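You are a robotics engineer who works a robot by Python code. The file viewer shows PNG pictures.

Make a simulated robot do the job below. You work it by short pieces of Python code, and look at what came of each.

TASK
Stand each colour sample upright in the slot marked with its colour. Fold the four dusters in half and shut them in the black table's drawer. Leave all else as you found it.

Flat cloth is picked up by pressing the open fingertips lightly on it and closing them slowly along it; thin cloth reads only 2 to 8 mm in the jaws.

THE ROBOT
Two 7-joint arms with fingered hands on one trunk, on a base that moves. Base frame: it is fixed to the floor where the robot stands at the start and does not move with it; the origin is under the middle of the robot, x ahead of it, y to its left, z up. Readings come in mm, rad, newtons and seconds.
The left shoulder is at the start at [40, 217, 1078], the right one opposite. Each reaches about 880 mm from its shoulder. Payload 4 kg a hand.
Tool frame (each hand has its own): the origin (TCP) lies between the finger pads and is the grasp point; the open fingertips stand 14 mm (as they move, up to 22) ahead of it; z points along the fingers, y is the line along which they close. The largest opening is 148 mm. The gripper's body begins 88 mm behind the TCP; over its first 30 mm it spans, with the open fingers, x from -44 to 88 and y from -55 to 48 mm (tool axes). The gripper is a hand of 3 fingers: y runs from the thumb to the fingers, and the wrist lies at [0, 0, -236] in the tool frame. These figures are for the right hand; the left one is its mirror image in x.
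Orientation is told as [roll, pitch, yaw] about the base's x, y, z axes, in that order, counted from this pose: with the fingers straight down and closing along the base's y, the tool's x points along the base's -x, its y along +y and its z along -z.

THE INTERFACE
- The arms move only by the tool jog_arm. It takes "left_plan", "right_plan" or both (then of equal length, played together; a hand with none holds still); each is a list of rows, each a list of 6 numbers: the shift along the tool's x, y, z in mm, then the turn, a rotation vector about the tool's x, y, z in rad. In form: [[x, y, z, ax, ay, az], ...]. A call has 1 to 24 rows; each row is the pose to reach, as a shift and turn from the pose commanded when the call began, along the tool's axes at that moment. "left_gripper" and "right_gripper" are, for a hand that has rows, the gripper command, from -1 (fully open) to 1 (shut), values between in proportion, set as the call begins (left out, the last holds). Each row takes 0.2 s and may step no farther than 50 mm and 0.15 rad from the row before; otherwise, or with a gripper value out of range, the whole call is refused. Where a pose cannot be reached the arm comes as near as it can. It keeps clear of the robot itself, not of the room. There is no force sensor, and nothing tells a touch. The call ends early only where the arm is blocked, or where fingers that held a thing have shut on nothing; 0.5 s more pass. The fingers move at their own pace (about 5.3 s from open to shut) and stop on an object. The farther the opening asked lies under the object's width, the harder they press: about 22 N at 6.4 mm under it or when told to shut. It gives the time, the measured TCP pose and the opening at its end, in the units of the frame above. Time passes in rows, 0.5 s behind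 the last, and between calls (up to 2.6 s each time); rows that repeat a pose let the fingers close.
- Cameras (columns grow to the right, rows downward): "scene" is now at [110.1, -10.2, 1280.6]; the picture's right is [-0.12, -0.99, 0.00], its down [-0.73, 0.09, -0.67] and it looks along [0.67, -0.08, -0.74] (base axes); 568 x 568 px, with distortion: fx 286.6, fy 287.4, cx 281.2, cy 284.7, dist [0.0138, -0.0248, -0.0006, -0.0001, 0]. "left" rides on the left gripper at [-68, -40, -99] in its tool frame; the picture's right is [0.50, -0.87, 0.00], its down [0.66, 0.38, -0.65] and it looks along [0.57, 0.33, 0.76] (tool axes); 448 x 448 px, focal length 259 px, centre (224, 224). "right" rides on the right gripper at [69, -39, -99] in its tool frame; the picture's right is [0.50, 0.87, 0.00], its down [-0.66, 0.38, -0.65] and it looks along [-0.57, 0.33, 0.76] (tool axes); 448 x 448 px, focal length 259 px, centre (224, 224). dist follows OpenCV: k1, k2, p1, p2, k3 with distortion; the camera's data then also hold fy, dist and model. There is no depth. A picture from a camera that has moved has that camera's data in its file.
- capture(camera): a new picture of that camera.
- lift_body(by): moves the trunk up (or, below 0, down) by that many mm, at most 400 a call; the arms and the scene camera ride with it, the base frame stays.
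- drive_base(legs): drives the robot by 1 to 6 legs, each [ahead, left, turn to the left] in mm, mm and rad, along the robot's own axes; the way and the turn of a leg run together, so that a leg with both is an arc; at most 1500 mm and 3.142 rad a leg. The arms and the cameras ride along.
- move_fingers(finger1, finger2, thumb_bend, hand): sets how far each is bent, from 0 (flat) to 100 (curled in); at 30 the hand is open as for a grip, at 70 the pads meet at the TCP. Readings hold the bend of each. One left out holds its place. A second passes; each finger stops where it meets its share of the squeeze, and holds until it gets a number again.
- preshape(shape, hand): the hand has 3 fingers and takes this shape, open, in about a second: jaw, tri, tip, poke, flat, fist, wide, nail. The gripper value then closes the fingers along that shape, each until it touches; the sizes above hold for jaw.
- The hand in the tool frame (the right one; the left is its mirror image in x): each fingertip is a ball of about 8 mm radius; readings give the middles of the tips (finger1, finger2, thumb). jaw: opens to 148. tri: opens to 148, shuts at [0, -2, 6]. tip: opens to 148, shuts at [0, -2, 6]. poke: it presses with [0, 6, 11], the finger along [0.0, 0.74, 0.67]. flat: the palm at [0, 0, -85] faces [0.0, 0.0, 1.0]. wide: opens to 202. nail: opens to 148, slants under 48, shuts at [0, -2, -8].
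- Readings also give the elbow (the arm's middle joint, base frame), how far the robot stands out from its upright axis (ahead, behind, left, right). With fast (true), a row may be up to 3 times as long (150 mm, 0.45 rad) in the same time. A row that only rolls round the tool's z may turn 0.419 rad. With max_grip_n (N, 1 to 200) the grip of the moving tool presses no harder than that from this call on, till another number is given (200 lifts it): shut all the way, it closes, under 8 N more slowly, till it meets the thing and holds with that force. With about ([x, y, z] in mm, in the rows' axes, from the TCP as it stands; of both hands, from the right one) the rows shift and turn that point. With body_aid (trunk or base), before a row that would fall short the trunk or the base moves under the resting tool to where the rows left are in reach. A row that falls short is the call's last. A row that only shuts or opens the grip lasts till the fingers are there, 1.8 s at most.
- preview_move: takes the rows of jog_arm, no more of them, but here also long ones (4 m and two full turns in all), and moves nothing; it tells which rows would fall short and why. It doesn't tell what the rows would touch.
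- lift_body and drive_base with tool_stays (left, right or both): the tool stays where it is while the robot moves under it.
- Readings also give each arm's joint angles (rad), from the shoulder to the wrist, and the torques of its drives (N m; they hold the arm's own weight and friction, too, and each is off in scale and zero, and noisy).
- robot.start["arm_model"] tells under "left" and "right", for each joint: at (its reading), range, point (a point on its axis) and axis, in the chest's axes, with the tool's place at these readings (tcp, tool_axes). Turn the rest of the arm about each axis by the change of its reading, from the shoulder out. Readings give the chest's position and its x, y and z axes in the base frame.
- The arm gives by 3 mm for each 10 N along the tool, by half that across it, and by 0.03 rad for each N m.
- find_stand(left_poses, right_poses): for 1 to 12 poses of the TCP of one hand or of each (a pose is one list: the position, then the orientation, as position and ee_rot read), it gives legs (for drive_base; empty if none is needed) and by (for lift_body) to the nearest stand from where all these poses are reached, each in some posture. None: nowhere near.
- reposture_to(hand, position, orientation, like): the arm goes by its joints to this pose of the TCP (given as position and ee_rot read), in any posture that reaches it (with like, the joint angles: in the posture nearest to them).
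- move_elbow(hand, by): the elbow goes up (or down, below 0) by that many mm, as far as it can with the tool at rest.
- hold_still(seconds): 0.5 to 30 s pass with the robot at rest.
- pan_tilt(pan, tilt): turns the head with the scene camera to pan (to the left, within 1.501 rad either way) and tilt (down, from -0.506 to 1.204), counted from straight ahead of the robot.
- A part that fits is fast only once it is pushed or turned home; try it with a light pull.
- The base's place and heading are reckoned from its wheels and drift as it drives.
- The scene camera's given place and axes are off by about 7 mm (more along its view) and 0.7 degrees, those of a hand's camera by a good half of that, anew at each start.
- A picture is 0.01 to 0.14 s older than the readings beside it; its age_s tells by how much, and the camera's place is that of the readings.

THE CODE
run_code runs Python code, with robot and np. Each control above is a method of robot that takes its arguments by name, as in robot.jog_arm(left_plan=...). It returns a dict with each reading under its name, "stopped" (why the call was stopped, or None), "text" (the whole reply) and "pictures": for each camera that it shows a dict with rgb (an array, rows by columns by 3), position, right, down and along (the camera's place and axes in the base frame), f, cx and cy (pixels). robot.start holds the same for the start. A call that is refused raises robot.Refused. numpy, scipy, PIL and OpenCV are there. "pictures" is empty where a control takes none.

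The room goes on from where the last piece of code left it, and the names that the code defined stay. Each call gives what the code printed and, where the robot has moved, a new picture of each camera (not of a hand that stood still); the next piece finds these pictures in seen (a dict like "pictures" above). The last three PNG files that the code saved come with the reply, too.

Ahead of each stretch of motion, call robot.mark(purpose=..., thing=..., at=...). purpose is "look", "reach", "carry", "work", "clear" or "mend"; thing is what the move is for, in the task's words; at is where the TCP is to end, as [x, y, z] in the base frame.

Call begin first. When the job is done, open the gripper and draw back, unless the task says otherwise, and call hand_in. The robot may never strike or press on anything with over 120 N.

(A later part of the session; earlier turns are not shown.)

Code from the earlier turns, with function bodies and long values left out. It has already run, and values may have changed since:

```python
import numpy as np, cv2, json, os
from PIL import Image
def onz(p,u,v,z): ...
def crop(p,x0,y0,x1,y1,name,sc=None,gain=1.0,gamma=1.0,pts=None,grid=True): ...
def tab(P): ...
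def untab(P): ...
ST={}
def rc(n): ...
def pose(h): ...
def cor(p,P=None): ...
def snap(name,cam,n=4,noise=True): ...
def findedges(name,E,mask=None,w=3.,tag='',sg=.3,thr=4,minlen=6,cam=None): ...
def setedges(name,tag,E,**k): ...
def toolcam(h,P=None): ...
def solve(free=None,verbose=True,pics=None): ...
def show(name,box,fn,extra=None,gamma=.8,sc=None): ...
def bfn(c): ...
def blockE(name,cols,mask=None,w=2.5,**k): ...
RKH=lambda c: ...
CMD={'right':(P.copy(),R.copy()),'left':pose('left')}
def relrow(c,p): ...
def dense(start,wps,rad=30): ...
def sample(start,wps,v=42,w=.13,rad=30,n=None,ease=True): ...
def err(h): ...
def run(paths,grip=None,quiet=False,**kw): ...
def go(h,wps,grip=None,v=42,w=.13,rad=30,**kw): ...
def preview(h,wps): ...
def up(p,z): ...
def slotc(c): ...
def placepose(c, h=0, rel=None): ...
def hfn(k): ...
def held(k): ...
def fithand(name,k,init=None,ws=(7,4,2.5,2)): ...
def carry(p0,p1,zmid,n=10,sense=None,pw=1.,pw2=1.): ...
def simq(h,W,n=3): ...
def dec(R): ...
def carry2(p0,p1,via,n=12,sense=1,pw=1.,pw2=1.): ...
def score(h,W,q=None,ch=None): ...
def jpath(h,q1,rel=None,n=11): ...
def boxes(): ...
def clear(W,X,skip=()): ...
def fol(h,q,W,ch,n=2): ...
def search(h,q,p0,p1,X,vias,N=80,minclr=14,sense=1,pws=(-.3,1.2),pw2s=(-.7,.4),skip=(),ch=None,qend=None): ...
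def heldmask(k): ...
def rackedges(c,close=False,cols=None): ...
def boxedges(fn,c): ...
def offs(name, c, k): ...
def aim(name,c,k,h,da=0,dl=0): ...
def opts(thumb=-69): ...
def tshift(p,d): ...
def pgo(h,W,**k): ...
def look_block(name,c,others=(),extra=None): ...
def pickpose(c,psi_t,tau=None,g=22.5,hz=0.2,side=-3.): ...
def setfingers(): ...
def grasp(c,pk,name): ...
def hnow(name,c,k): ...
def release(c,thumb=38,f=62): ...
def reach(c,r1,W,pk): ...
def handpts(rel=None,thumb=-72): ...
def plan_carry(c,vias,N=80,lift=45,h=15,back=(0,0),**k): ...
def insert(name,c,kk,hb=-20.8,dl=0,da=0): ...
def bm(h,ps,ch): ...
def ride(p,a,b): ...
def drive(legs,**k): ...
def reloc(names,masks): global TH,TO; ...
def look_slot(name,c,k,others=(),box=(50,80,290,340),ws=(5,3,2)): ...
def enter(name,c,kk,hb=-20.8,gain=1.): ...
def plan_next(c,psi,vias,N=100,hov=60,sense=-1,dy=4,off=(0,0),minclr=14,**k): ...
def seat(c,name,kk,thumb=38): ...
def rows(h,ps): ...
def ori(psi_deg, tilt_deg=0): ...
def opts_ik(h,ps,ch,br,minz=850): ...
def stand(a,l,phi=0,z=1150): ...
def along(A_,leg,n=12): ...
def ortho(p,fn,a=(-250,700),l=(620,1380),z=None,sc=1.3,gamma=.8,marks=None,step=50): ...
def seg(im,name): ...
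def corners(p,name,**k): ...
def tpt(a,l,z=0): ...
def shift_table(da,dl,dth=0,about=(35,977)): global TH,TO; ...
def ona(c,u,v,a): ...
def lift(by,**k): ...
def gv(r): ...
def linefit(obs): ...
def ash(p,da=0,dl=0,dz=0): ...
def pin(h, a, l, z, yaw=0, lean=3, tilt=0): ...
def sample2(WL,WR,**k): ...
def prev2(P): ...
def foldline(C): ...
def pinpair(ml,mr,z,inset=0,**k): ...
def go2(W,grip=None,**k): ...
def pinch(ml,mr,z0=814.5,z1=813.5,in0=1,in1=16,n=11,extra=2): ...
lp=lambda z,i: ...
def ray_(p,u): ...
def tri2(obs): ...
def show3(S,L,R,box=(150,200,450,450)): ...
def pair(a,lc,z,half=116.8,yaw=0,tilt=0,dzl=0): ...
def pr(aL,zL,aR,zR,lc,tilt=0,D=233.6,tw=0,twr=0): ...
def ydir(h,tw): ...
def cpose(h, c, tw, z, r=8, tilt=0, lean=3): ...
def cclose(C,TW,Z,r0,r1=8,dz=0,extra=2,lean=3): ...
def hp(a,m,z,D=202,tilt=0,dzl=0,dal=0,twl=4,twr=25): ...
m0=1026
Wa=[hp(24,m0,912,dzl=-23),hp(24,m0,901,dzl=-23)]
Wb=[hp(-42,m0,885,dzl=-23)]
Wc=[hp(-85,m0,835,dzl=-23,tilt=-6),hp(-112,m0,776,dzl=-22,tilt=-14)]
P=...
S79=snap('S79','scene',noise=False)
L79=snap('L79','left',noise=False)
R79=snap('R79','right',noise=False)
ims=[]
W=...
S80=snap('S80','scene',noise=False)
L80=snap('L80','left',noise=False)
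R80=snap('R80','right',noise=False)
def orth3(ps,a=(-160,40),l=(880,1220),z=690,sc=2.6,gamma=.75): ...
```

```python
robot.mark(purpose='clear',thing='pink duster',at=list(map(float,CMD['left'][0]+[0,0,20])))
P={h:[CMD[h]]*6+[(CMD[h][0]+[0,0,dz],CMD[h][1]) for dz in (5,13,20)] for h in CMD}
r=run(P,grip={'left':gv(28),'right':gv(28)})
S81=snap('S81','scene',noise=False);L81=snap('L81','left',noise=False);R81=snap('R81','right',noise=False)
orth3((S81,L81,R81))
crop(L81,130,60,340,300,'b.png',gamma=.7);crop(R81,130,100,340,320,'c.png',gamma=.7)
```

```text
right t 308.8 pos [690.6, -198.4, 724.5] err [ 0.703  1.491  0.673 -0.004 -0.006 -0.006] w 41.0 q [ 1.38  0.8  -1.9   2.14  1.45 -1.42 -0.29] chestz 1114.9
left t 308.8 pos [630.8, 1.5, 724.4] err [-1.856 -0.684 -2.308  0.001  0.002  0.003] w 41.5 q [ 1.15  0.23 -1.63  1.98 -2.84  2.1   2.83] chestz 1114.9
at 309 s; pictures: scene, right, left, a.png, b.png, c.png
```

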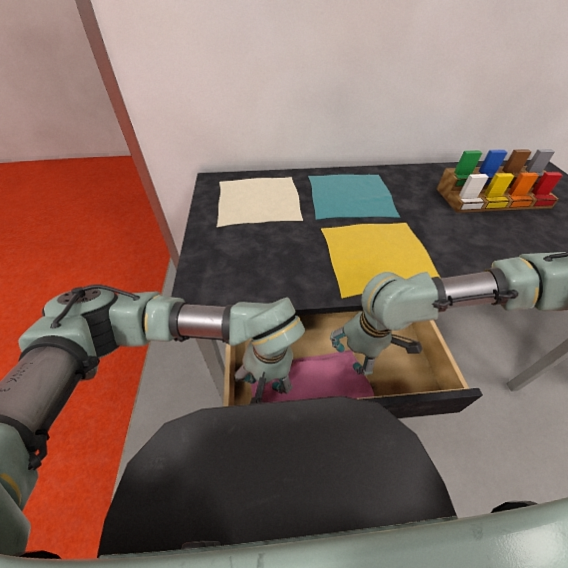

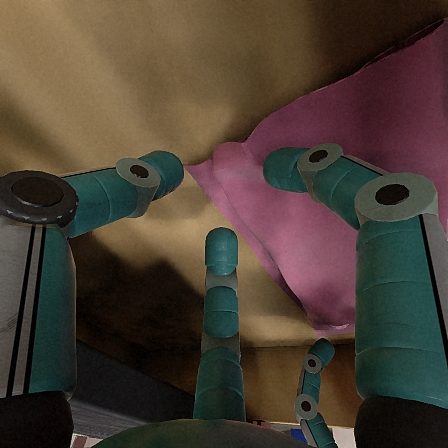

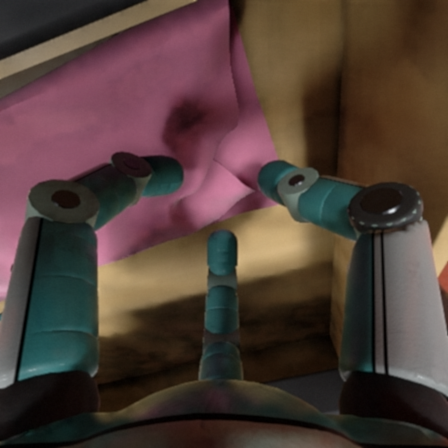

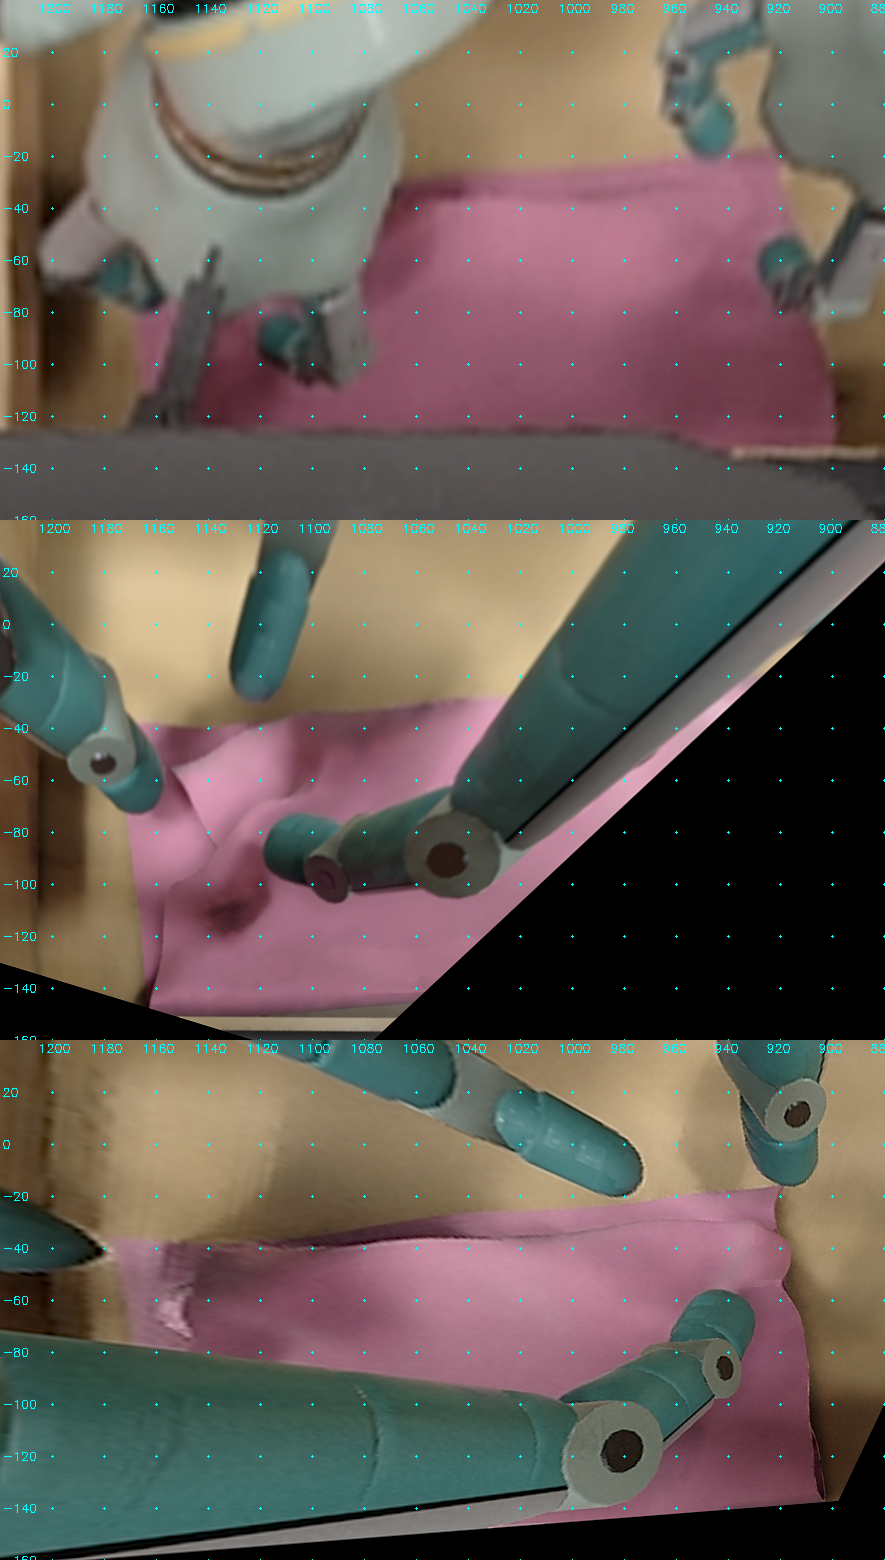

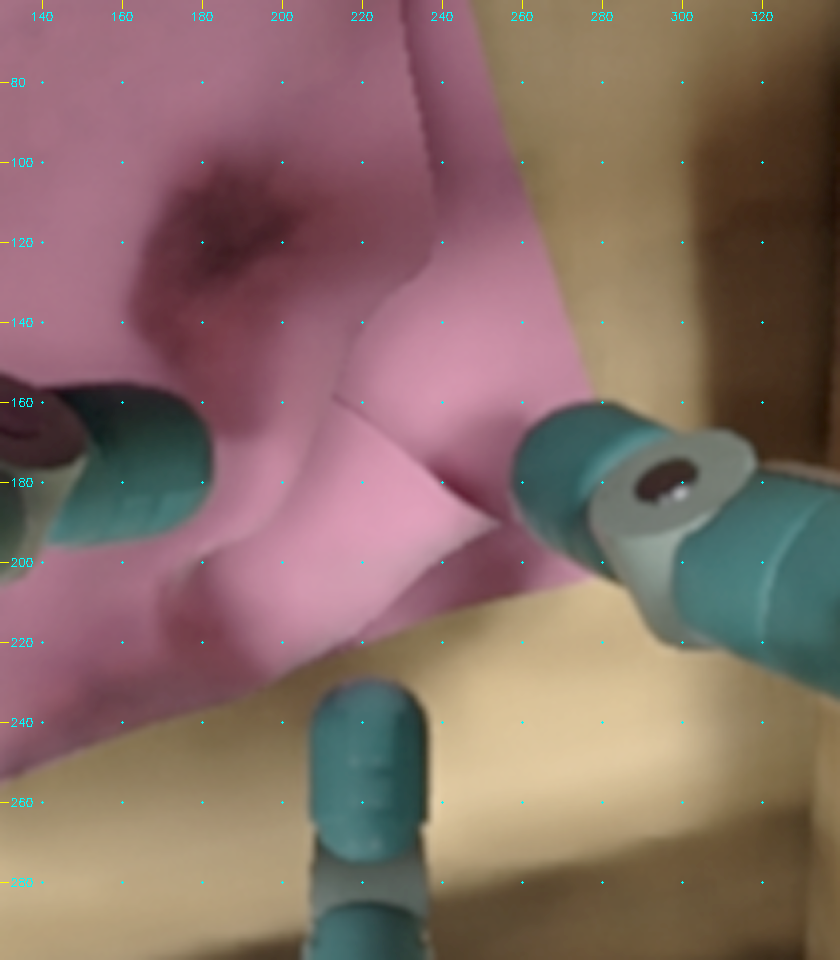

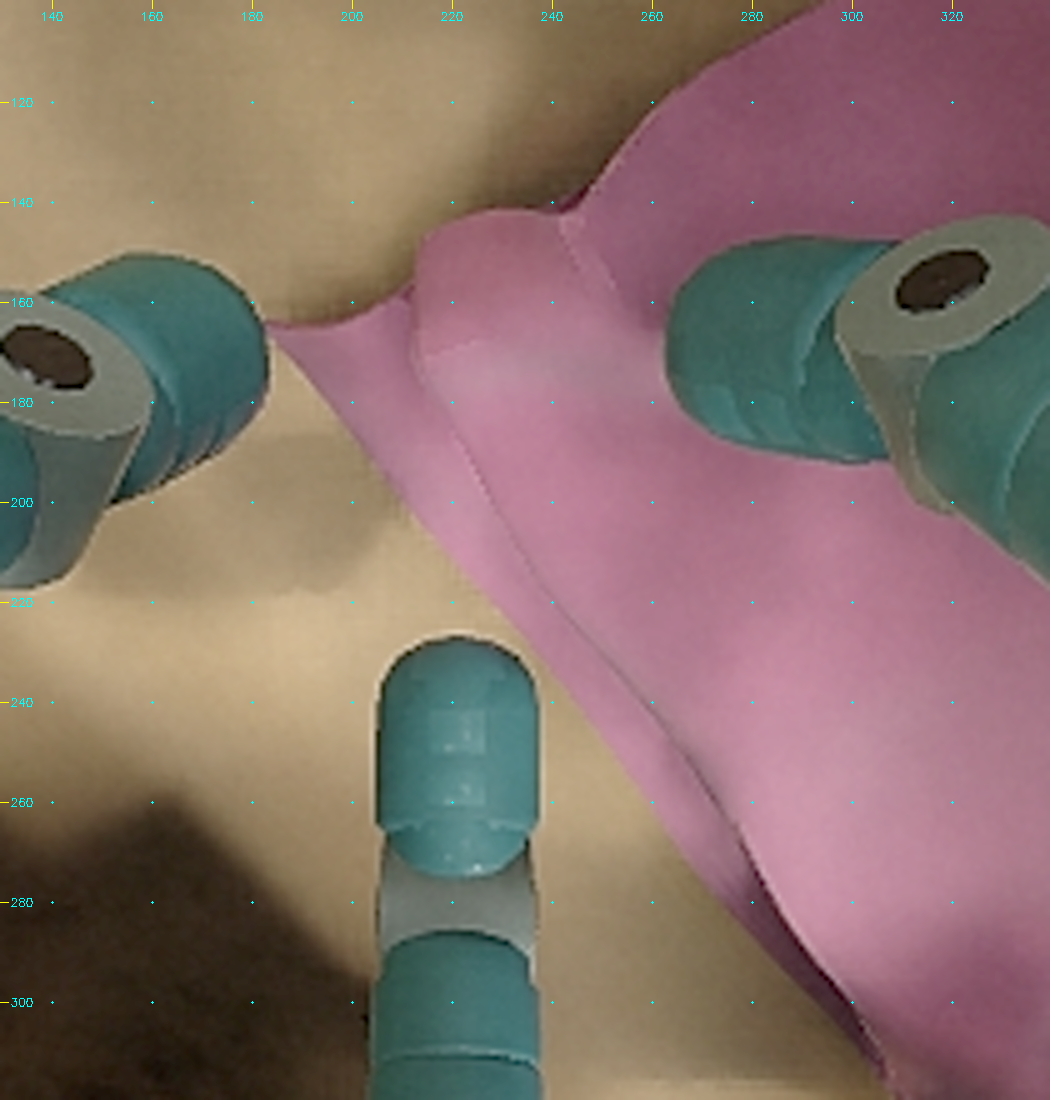

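```python
def fpose(h,c,zb,tilt,r=38,tw=0,lean=5):
    # the ball of the near finger stands at c, zb
    P,R=pin(h,0,0,0,tw,lean=lean,tilt=tilt);t=np.array([(-1 if h=='left' else 1)*r*np.cos(np.pi/6),r/2,6.])
    return untab([c[0],c[1],zb])-R@t,R
print(corners(S81,'cream',a=(330,680),l=(975,1300)).round())
F={'left':(366,1236),'right':(372,1014)}
for tl in (50,54,58):
    W=[{h:(CMD[h][0]+[0,0,110],CMD[h][1]) for h in F},{h:fpose(h,(F[h][0]-230,F[h][1]-40),890,tl*.55) for h in F},{h:fpose(h,(F[h][0]-30,F[h][1]),850,tl) for h in F},{h:fpose(h,F[h],806,tl) for h in F},
       {h:fpose(h,(F[h][0]-120,F[h][1]),806,tl*.6) for h in F},{h:fpose(h,(F[h][0]-245,F[h][1]),806,0) for h in F}]
    P=sample2([w['left'] for w in W],[w['right'] for w in W],v=40,rad=10)
    print(tl,len(P['left']),prev2(P))
    for h in P: print(h,score(h,P[h]))
```

```text
[[ 356. 1252.]
 [ 362.  996.]
 [ 625. 1002.]
 [ 615. 1256.]]
50 24 True
left {'err': np.float64(0.1), 'q2max': np.float64(0.38), 'marg': np.float64(0.06), 'q6': (np.float64(0.97), np.float64(2.22)), 'end': array([ 1.47,  0.28, -1.61,  1.08, -2.28,  1.86,  1.79]), 'elbz': 983}
right {'err': np.float64(0.1), 'q2max': np.float64(0.82), 'marg': np.float64(0.29), 'q6': (np.float64(-1.78), np.float64(-0.78)), 'end': array([ 1.51,  0.26, -1.71,  1.04,  2.09, -1.78, -0.22]), 'elbz': 1049}
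54 24 True
left {'err': np.float64(0.1), 'q2max': np.float64(0.39), 'marg': np.float64(0.06), 'q6': (np.float64(0.87), np.float64(2.22)), 'end': array([ 1.53,  0.28, -1.75,  1.08, -2.12,  1.75,  1.85]), 'elbz': 984}
right {'err': np.float64(0.1), 'q2max': np.float64(0.82), 'marg': np.float64(0.29), 'q6': (np.float64(-1.77), np.float64(-0.86)), 'end': array([ 1.52,  0.26, -1.72,  1.04,  2.1 , -1.77, -0.23]), 'elbz': 1051}
58 25 True
left {'err': np.float64(0.1), 'q2max': np.float64(0.4), 'marg': np.float64(0.06), 'q6': (np.float64(0.84), np.float64(2.22)), 'end': array([ 1.62,  0.25, -1.95,  1.08, -1.88,  1.59,  1.9 ]), 'elbz': 983}
right {'err': np.float64(0.1), 'q2max': np.float64(0.82), 'marg': np.float64(0.29), 'q6': (np.float64(-1.76), np.float64(-0.81)), 'end': array([ 1.53,  0.25, -1.73,  1.04,  2.1 , -1.76, -0.23]), 'elbz': 1044}
at 309 s; pictures: scene
```

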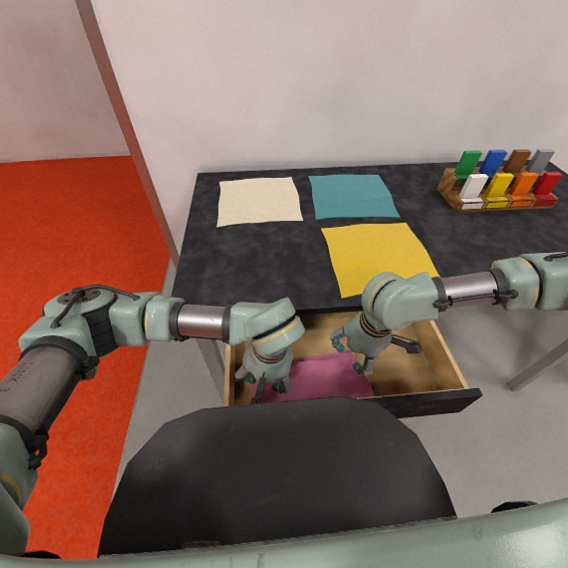

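```python
tl=50
W=[{h:(CMD[h][0]+[0,0,120],CMD[h][1]) for h in F},{h:fpose(h,(F[h][0]-250,F[h][1]-45),895,tl*.55) for h in F},{h:fpose(h,(F[h][0]-50,F[h][1]),858,tl) for h in F},{h:fpose(h,(F[h][0]-5,F[h][1]),828,tl) for h in F}]
robot.mark(purpose='reach',thing='cream duster',at=list(map(float,W[-1]['left'][0])))
r=go2(W,grip=gv(38),v=38,rad=35)
S82=snap('S82','scene',noise=False);L82=snap('L82','left',noise=False);R82=snap('R82','right',noise=False)
def ball(h,i=0):
    P,R=pose(h);return tab(P+R@np.array(ST[h+'_fingertips'][i]))
print(ball('left'),ball('right'))
orth3((L82,R82),a=(300,460),l=(930,1320),z=802,sc=2.6,gamma=1)
```

```text
left t 313.5 pos [1064.6, 173.2, 861.0] err [ 0.744  0.266 -3.637  0.003  0.004  0.002] w 60.7 q [ 1.44  0.15 -1.66  0.75 -2.61  0.96  2.34] chestz 1116.4
right t 313.5 pos [1100.7, -81.8, 858.8] err [ 0.968  0.557 -2.275 -0.009 -0.003  0.011] w 60.0 q [ 1.45  0.12 -1.72  0.69  1.09 -0.9  -0.32] chestz 1116.4
[ 359.498 1236.533  831.396] [ 364.892 1014.937  828.414]
at 314 s; pictures: scene, right, left, a.png
```

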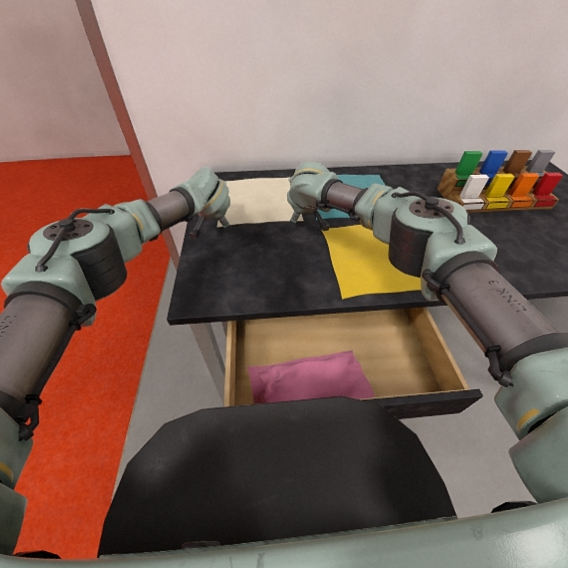

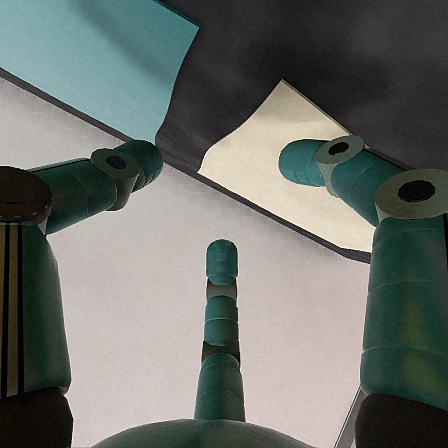

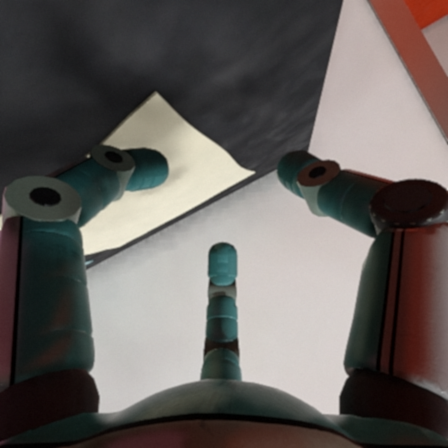

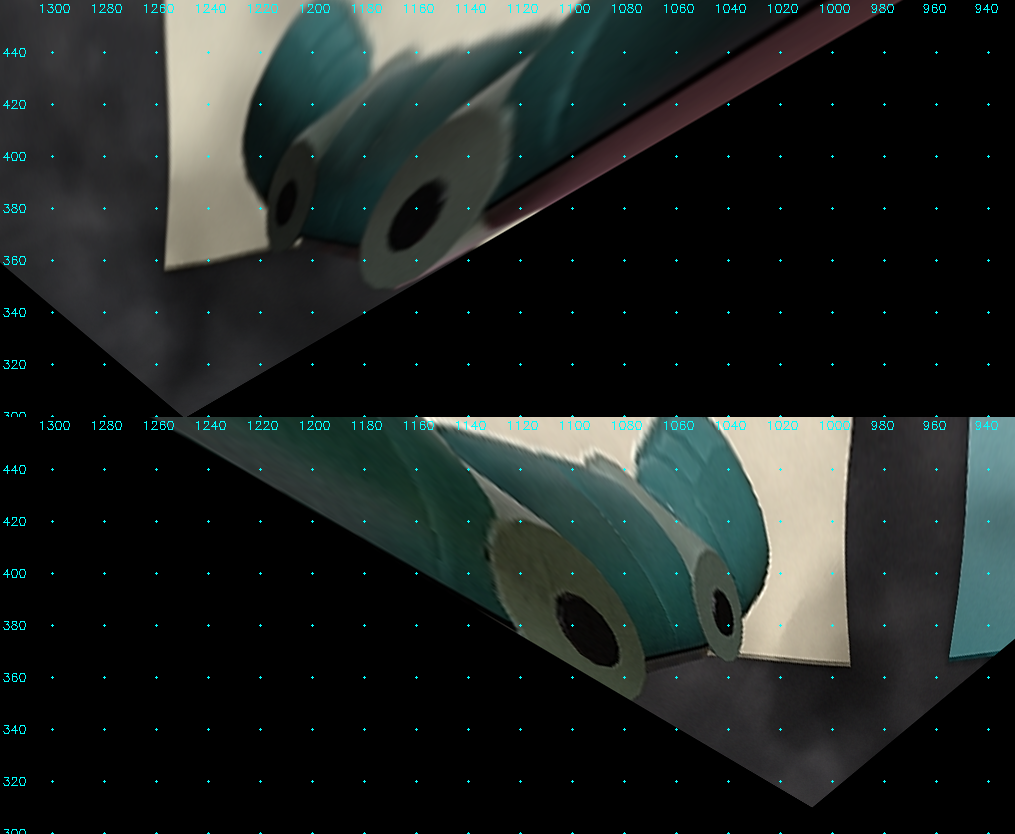

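```python
F={'left':(370.5,1238),'right':(377,1012)};ZB={'left':804,'right':807}
def dragpath(F,ZB,dist=245,tl=50,n=13,dl=0):
    u=np.ones(n);u[0]=.35;u[1]=.7;u[-2]=.7;u[-1]=.35;u=np.cumsum(u)/u.sum()
    return {h:[fpose(h,(F[h][0]-dist*t,F[h][1]+dl*t),ZB[h]+(.7 if h=='left' else .5)*t,tl*np.interp(t,[0,.5,1],[1,.58,0])) for t in u] for h in F}
robot.mark(purpose='reach',thing='cream duster',at=list(map(float,fpose('left',F['left'],804,50)[0])))
P={h:[fpose(h,(F[h][0]-dx,F[h][1]),ZB[h]+dz,50) for dx,dz in ((3,13),(0,5),(0,0))] for h in F}
r=run(P);print(ball('left'),ball('right'))
P=dragpath(F,ZB)
robot.mark(purpose='work',thing='cream duster',at=list(map(float,P['left'][-1][0])))
if prev2(P): r=run(P)
print(ball('left'),ball('left',1),ball('right'),ball('right',1))
S83=snap('S83','scene',noise=False);L83=snap('L83','left',noise=False);R83=snap('R83','right',noise=False)
```

```text
left t 314.7 pos [1074.4, 175.6, 838.1] err [ 1.917  1.001 -4.016  0.001  0.002  0.002] w 60.7 q [ 1.38  0.07 -1.62  0.54 -2.55  0.84  2.26] chestz 1116.5
right t 314.7 pos [1112.4, -82.1, 838.1] err [-0.28   0.976 -1.287 -0.009 -0.003  0.011] w 59.5 q [ 1.4   0.01 -1.69  0.41  1.15 -0.76 -0.53] chestz 1116.5
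[ 369.036 1236.658  809.652] [ 377.639 1014.173  809.621]
left t 318.0 pos [846.9, 149.7, 817.7] err [-3.336 -0.069 -5.381 -0.001  0.002 -0.001] w 62.2 q [ 1.56  0.29 -1.76  1.13 -2.1   1.74  1.88] chestz 1115.6
right t 318.0 pos [883.3, -109.9, 817.3] err [ 4.119  0.142 -2.188 -0.01   0.001 -0.007] w 59.8 q [ 1.53  0.28 -1.71  1.09  2.1  -1.77 -0.21] chestz 1115.6
[ 119.91  1237.105  809.379] [ 189.108 1237.818  810.275] [ 128.857 1012.034  810.334] [ 194.253 1012.704  809.482]
at 318 s; pictures: scene, right, left
```

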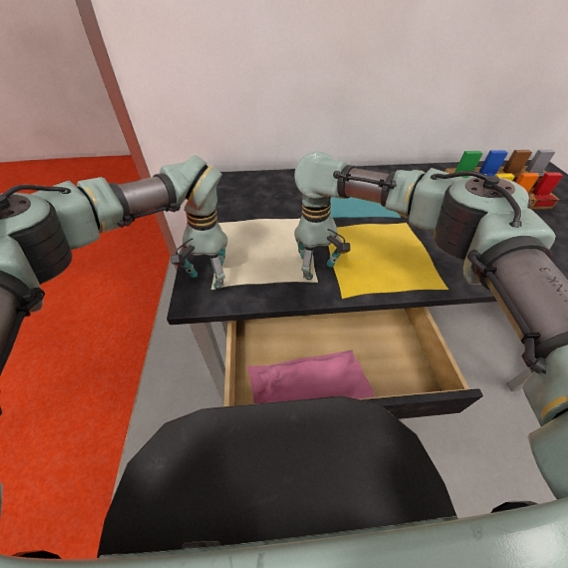

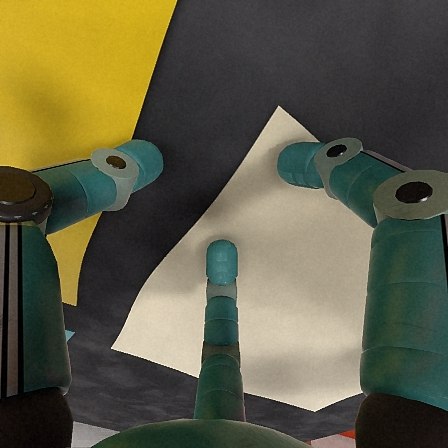

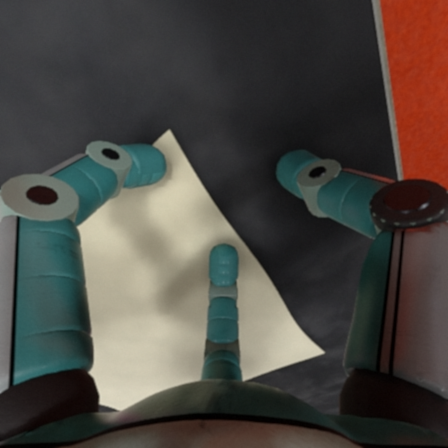

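```python
print('L',[tab(onz(cor(L83),*u,802)).round(1).tolist() for u in [(169.5,128),(325,354)]])
print('R',[tab(onz(cor(R83),*u,802)).round(1).tolist() for u in [(279,105),(111,348),(315,411)]])
orth3((L83,R83),a=(80,260),l=(930,1320),z=802,sc=2.6,gamma=1)
```

```text
L [[112.6, 1256.5, 802.0], [377.6, 1252.0, 802.0]]
R [[114.4, 993.1, 802.0], [375.5, 991.9, 802.0], [373.2, 1250.2, 802.0]]
at 318 s; pictures: a.png
```

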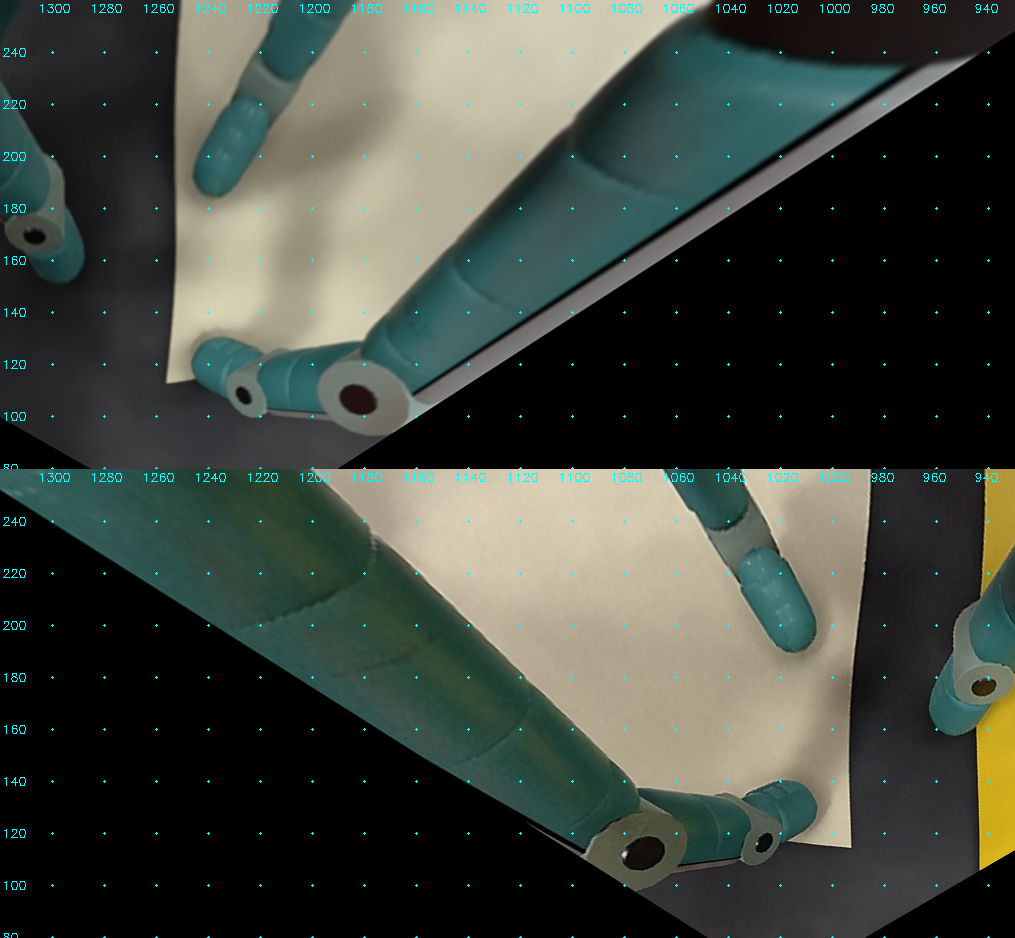

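```python
C={'left':(158.4,1238),'right':(164.9,1012)};TW={'left':0,'right':0};Z={'left':811.5,'right':813.3}
robot.mark(purpose='work',thing='cream duster',at=list(map(float,cpose('left',C['left'],0,811.5,lean=5)[0])))
cclose(C,TW,Z,38,8,dz=-.5,extra=2,lean=5)
S84=snap('S84','scene',noise=False);L84=snap('L84','left',noise=False);R84=snap('R84','right',noise=False)
crop(L84,110,90,340,310,'a.png');crop(R84,110,90,340,310,'b.png')
```

```text
left t 322.3 pos [846.5, 136.4, 817.1] err [-5.284 -1.949 -6.429  0.002 -0.007 -0.   ] w 0.0 q [ 1.55  0.26 -1.76  1.1  -2.1   1.75  1.88] chestz 1115.6
right t 322.3 pos [884.0, -94.1, 812.5] err [ 1.563  0.979 -0.261 -0.01  -0.003 -0.001] w 0.5 q [ 1.52  0.24 -1.71  1.04  2.09 -1.76 -0.21] chestz 1115.6
left [ 153.116 1242.843  817.1  ] [[-9.5, 7.8, 7.0], [9.8, 5.5, 3.3], [0.1, -3.6, 7.4]] [68.0, 69.0, 70.0]
right [ 163.337 1009.537  812.5  ] [[6.8, -2.5, -2.3], [-3.2, -3.8, -1.1], [-0.5, 19.9, -7.3]] [74.0, 75.0, 91.0]
at 322 s; pictures: scene, right, left, a.png, b.png
```

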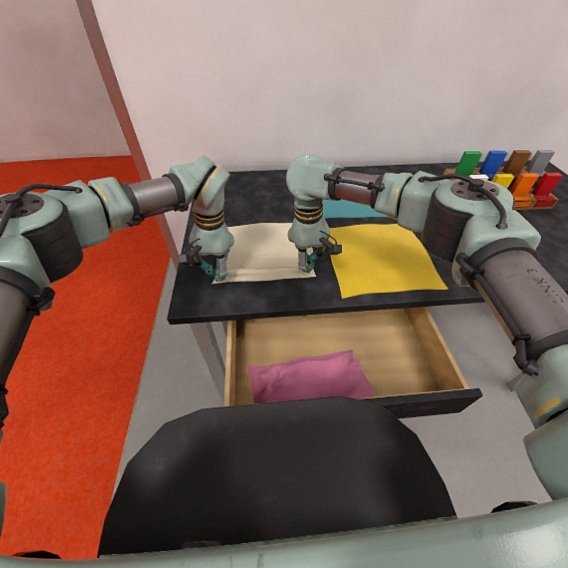

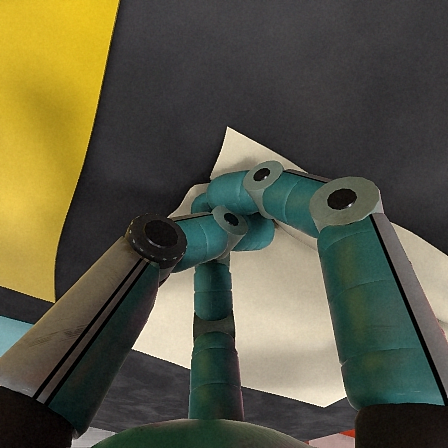

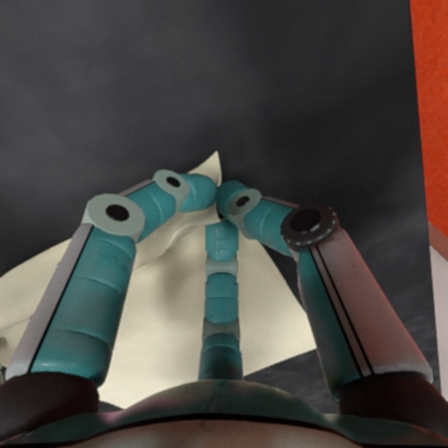

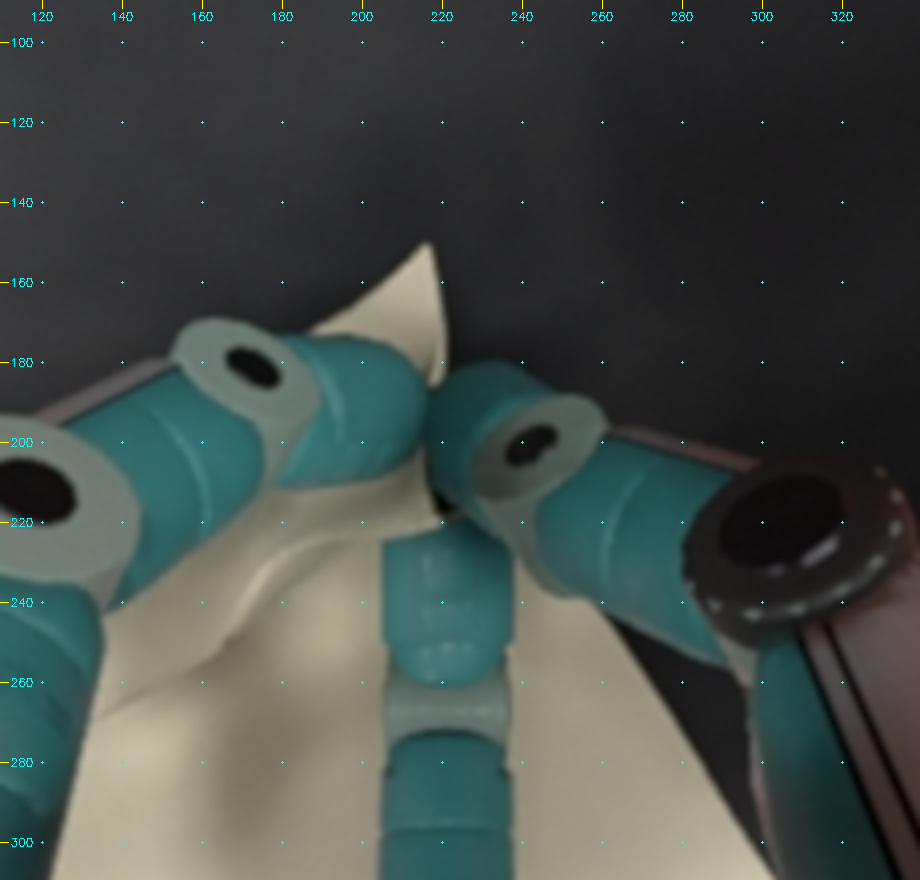

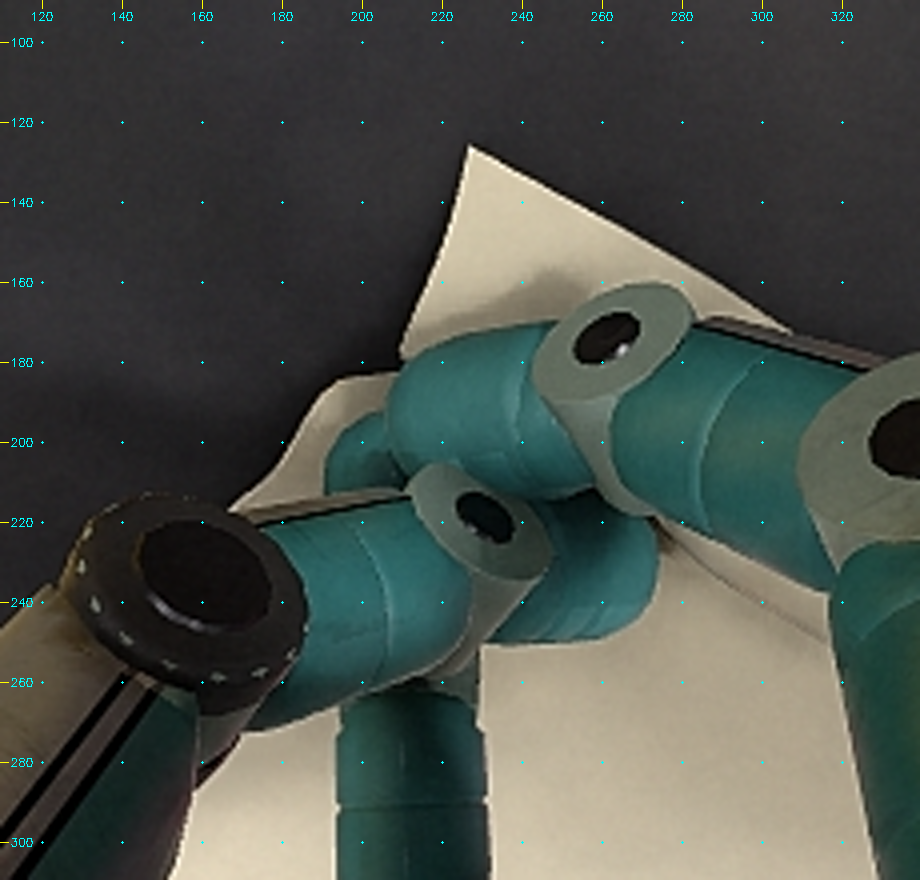

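```python
print('R',[tab(onz(cor(R84),*u,802)).round(1).tolist() for u in [(227,126),(135,349),(327,407)]])
print('L',[tab(onz(cor(L84),*u,802)).round(1).tolist() for u in [(216.5,150),(313,349)]])
orth3((S84,L84,R84),a=(90,250),l=(950,1300),z=802,sc=2.8,gamma=1.3)
```

```text
R [[133.7, 994.3, 802.0], [355.6, 1025.0, 802.0], [348.8, 1255.9, 802.0]]
L [[130.0, 1255.9, 802.0], [351.3, 1232.5, 802.0]]
at 322 s; pictures: a.png
```

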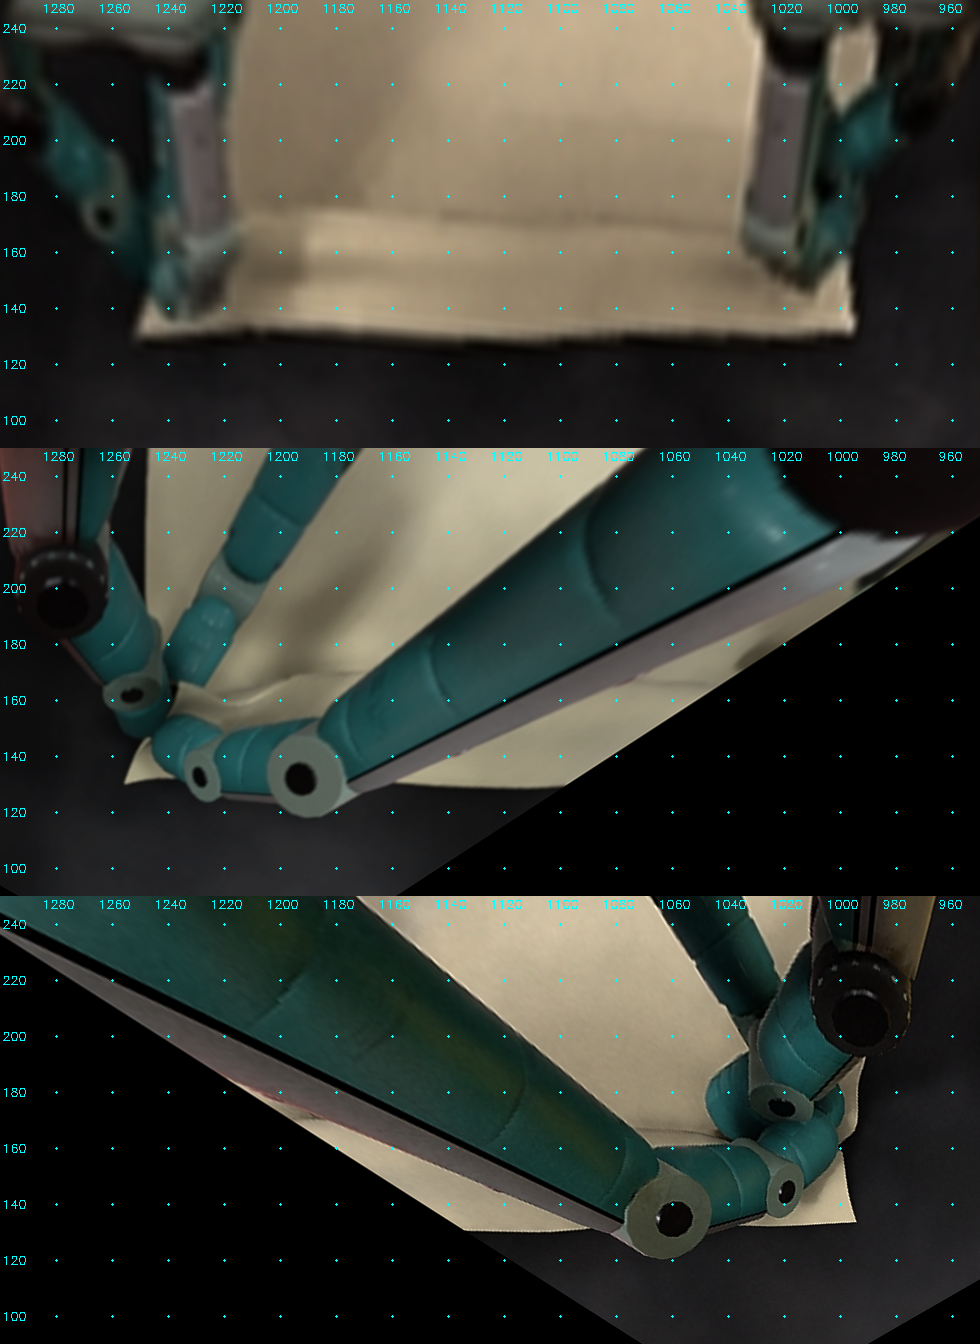

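```python
h='right';cR=(165,1013)
robot.mark(purpose='mend',thing='cream duster',at=list(map(float,cpose(h,cR,0,828,24)[0])))
P=[cpose(h,cR,0,z,r,lean=le) for z,r,le in [(820,8,5),(828,8,4),(831,10,4),(832,13,3),(832,16,3),(831,20,3),(830,24,3),(829,24,3)]]
r=run({h:P},grip={h:gv(24)});print(tab(pose(h)[0]),ST['right_fingertips'])
R85=snap('R85','right',noise=False);S85=snap('S85','scene',noise=False)
crop(R85,110,70,340,290,'b.png');orth3((R85,),a=(110,230),l=(970,1120),z=806,sc=6,gamma=1.3)
```

```text
right t 324.3 pos [884.5, -101.9, 829.9] err [ 2.081  0.344 -1.1   -0.01  -0.007 -0.001] w 32.6 q [ 1.54  0.28 -1.69  1.09  2.11 -1.77 -0.21] chestz 1115.6
[ 162.919 1001.732  829.9  ] [[20.3, 11.6, 6.3], [-20.6, 11.8, 6.1], [0.4, -22.4, 5.2]]
at 324 s; pictures: scene, right, b.png, a.png
```

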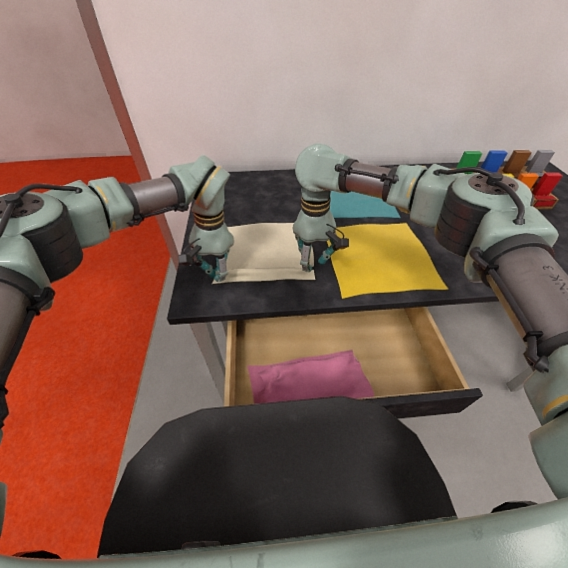

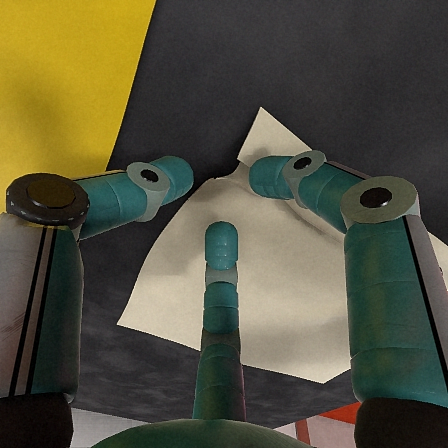

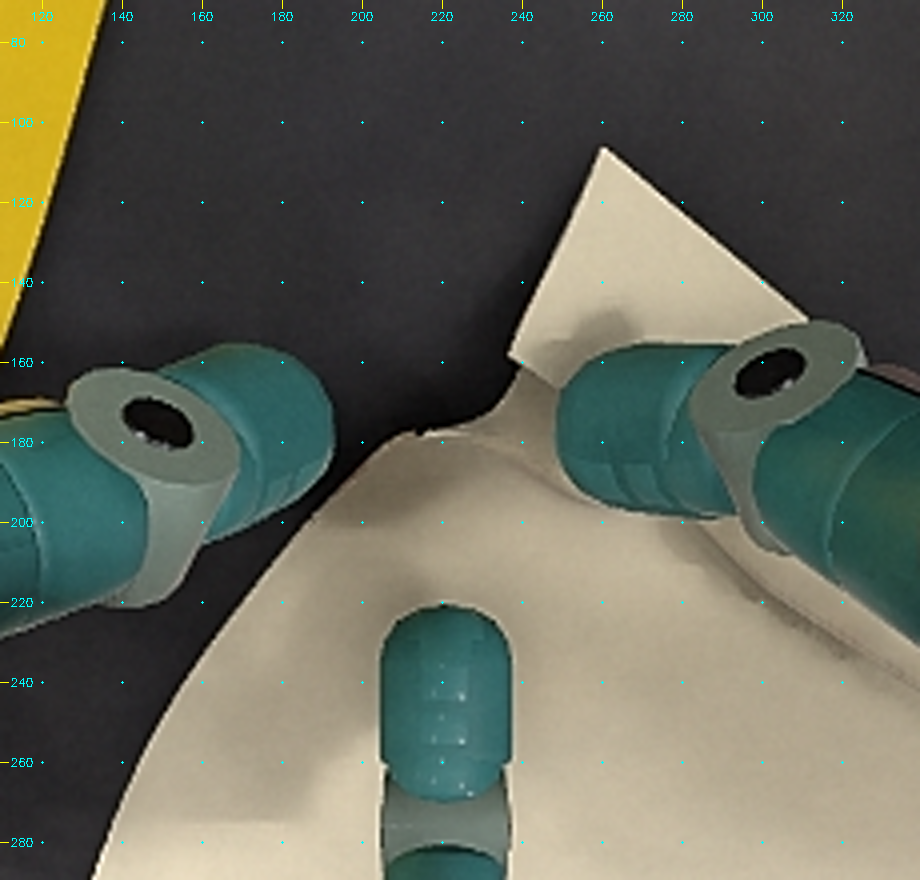

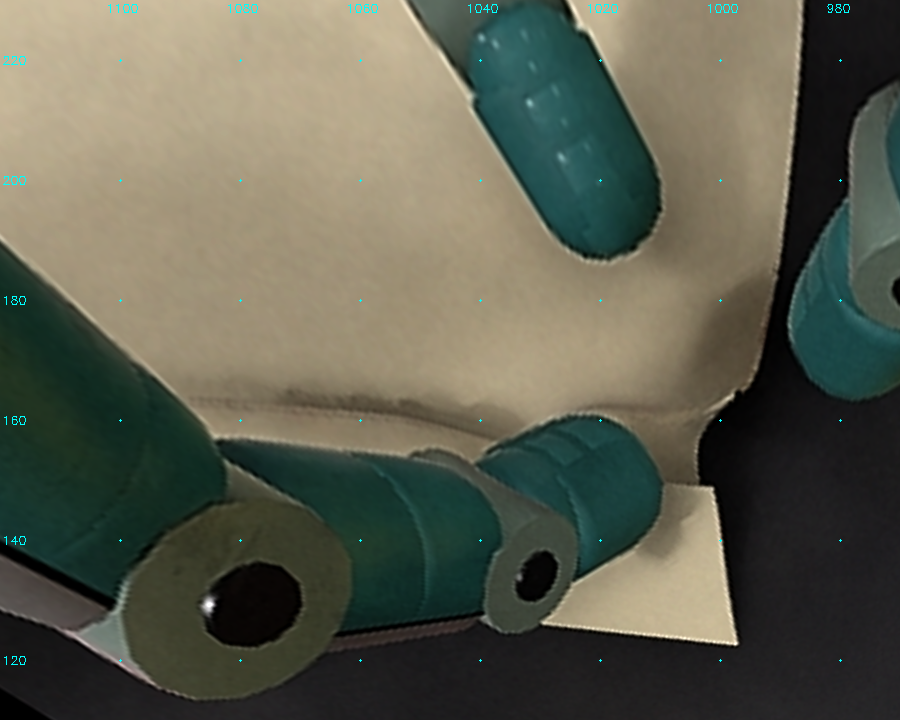

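```python
cR=(161,1015);r0=29
P=[cpose(h,cR,0,z,r,lean=2) for z,r in [(826,26),(821,28),(816,29),(812,29),(811.3,29)]]
r=run({h:P},grip={h:gv(r0)});print(ball('right'),ball('right',1))
robot.mark(purpose='work',thing='cream duster',at=list(map(float,cpose(h,cR,0,811.3,8)[0])))
cclose({h:cR},{h:0},{h:811.3},r0,8,dz=-.5,extra=2,lean=2)
R86=snap('R86','right',noise=False)
crop(R86,110,70,340,290,'b.png')
```

```text
right t 325.6 pos [880.8, -102.3, 815.4] err [ 1.802  0.896 -4.432 -0.012 -0.007 -0.001] w 44.4 q [ 1.51  0.3  -1.68  1.11  2.08 -1.74 -0.22] chestz 1115.7
[ 135.214 1015.616  810.011] [ 184.82  1016.363  809.143]
right t 328.2 pos [880.4, -92.9, 812.0] err [ 1.097 -0.127 -1.861 -0.009 -0.007 -0.001] w 11.3 q [ 1.5   0.28 -1.68  1.09  2.08 -1.73 -0.22] chestz 1115.6
right [ 159.903 1011.15   812.   ] [[15.6, 7.3, 2.2], [-12.8, 9.2, 1.6], [0.1, 3.9, 1.8]] [67.0, 68.0, 70.0]
at 328 s; pictures: scene, right, b.png
```

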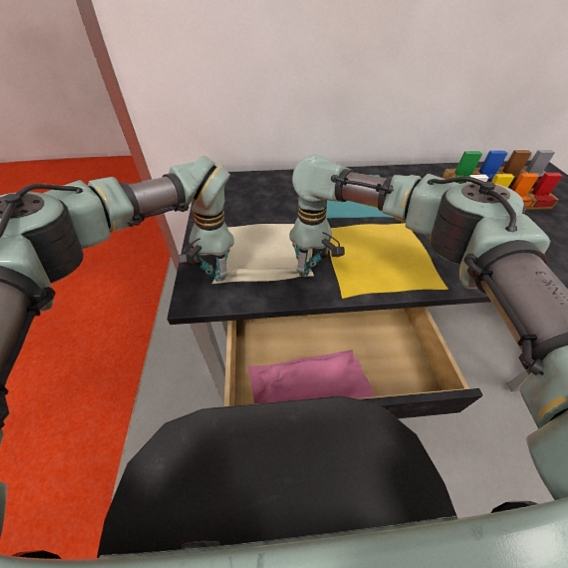

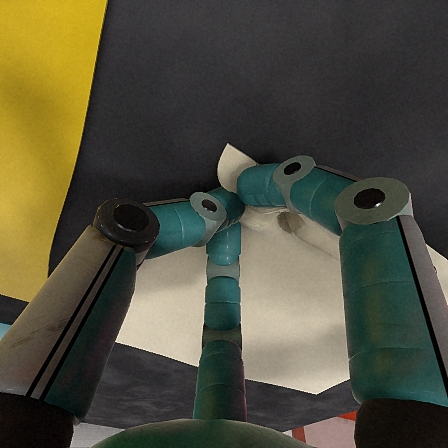

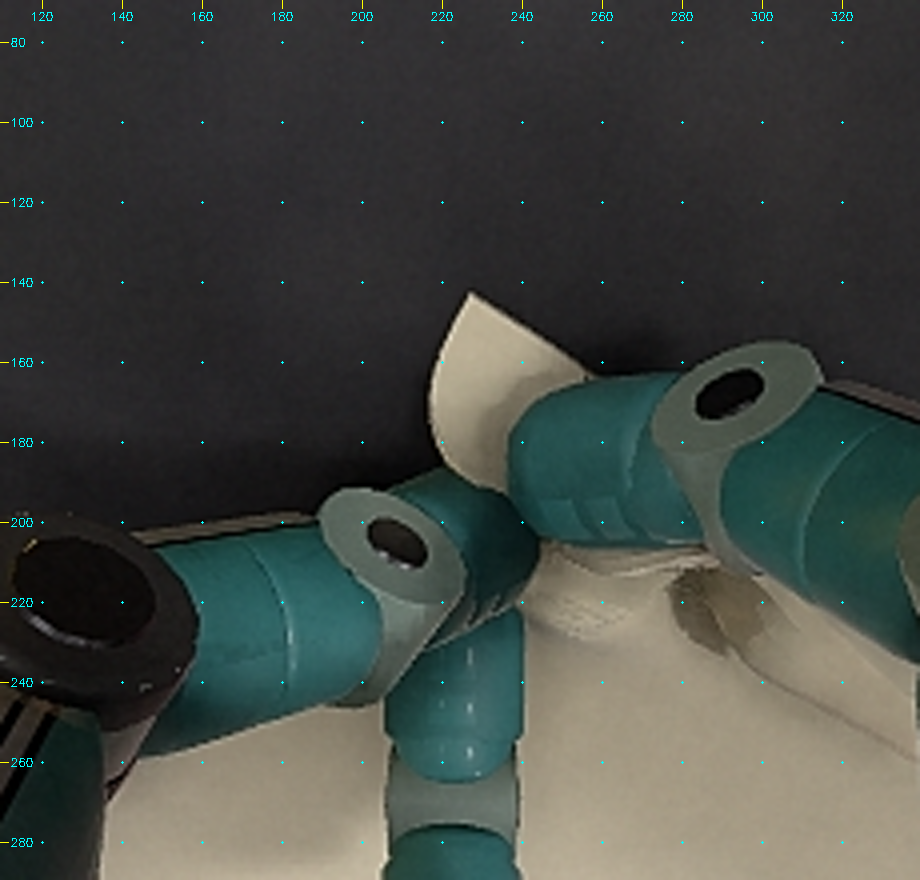

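```python
def hq(a,m,z,D=223,tilt=0,dzl=0,dal=0,twl=0,twr=0): return hp(a,m,z,D,tilt,dzl,dal,twl,twr)
W=[hq(159,1126.5,828,dal=-3,dzl=-1),hq(140,1126.5,890,dal=-1,dzl=-2)]
robot.mark(purpose='carry',thing='cream duster',at=list(map(float,W[-1]['left'][0])))
r=go2(W,v=18,rad=15)
S87=snap('S87','scene',noise=False);L87=snap('L87','left',noise=False);R87=snap('R87','right',noise=False)
print(ST['left_fingertips'],ST['right_fingertips'])
crop(L87,110,90,340,310,'a.png')
```

```text
left t 331.0 pos [831.2, 132.6, 890.2] err [-2.011  0.655 -2.837 -0.    -0.002  0.003] w 0.0 q [ 1.68  0.32 -1.73  1.25 -2.05  1.84  1.9 ] chestz 1115.5
right t 331.0 pos [859.4, -96.4, 889.4] err [ 1.885 -1.179  0.063 -0.008 -0.002 -0.007] w 10.3 q [ 1.66  0.33 -1.69  1.25  2.24 -1.87 -0.07] chestz 1115.5
[[-9.5, 7.8, 7.0], [9.7, 6.9, 2.2], [0.1, -3.6, 7.4]] [[15.0, 8.6, 1.4], [-12.7, 8.9, 2.7], [0.1, 3.9, 1.8]]
at 336 s; pictures: scene, right, left, a.png
```

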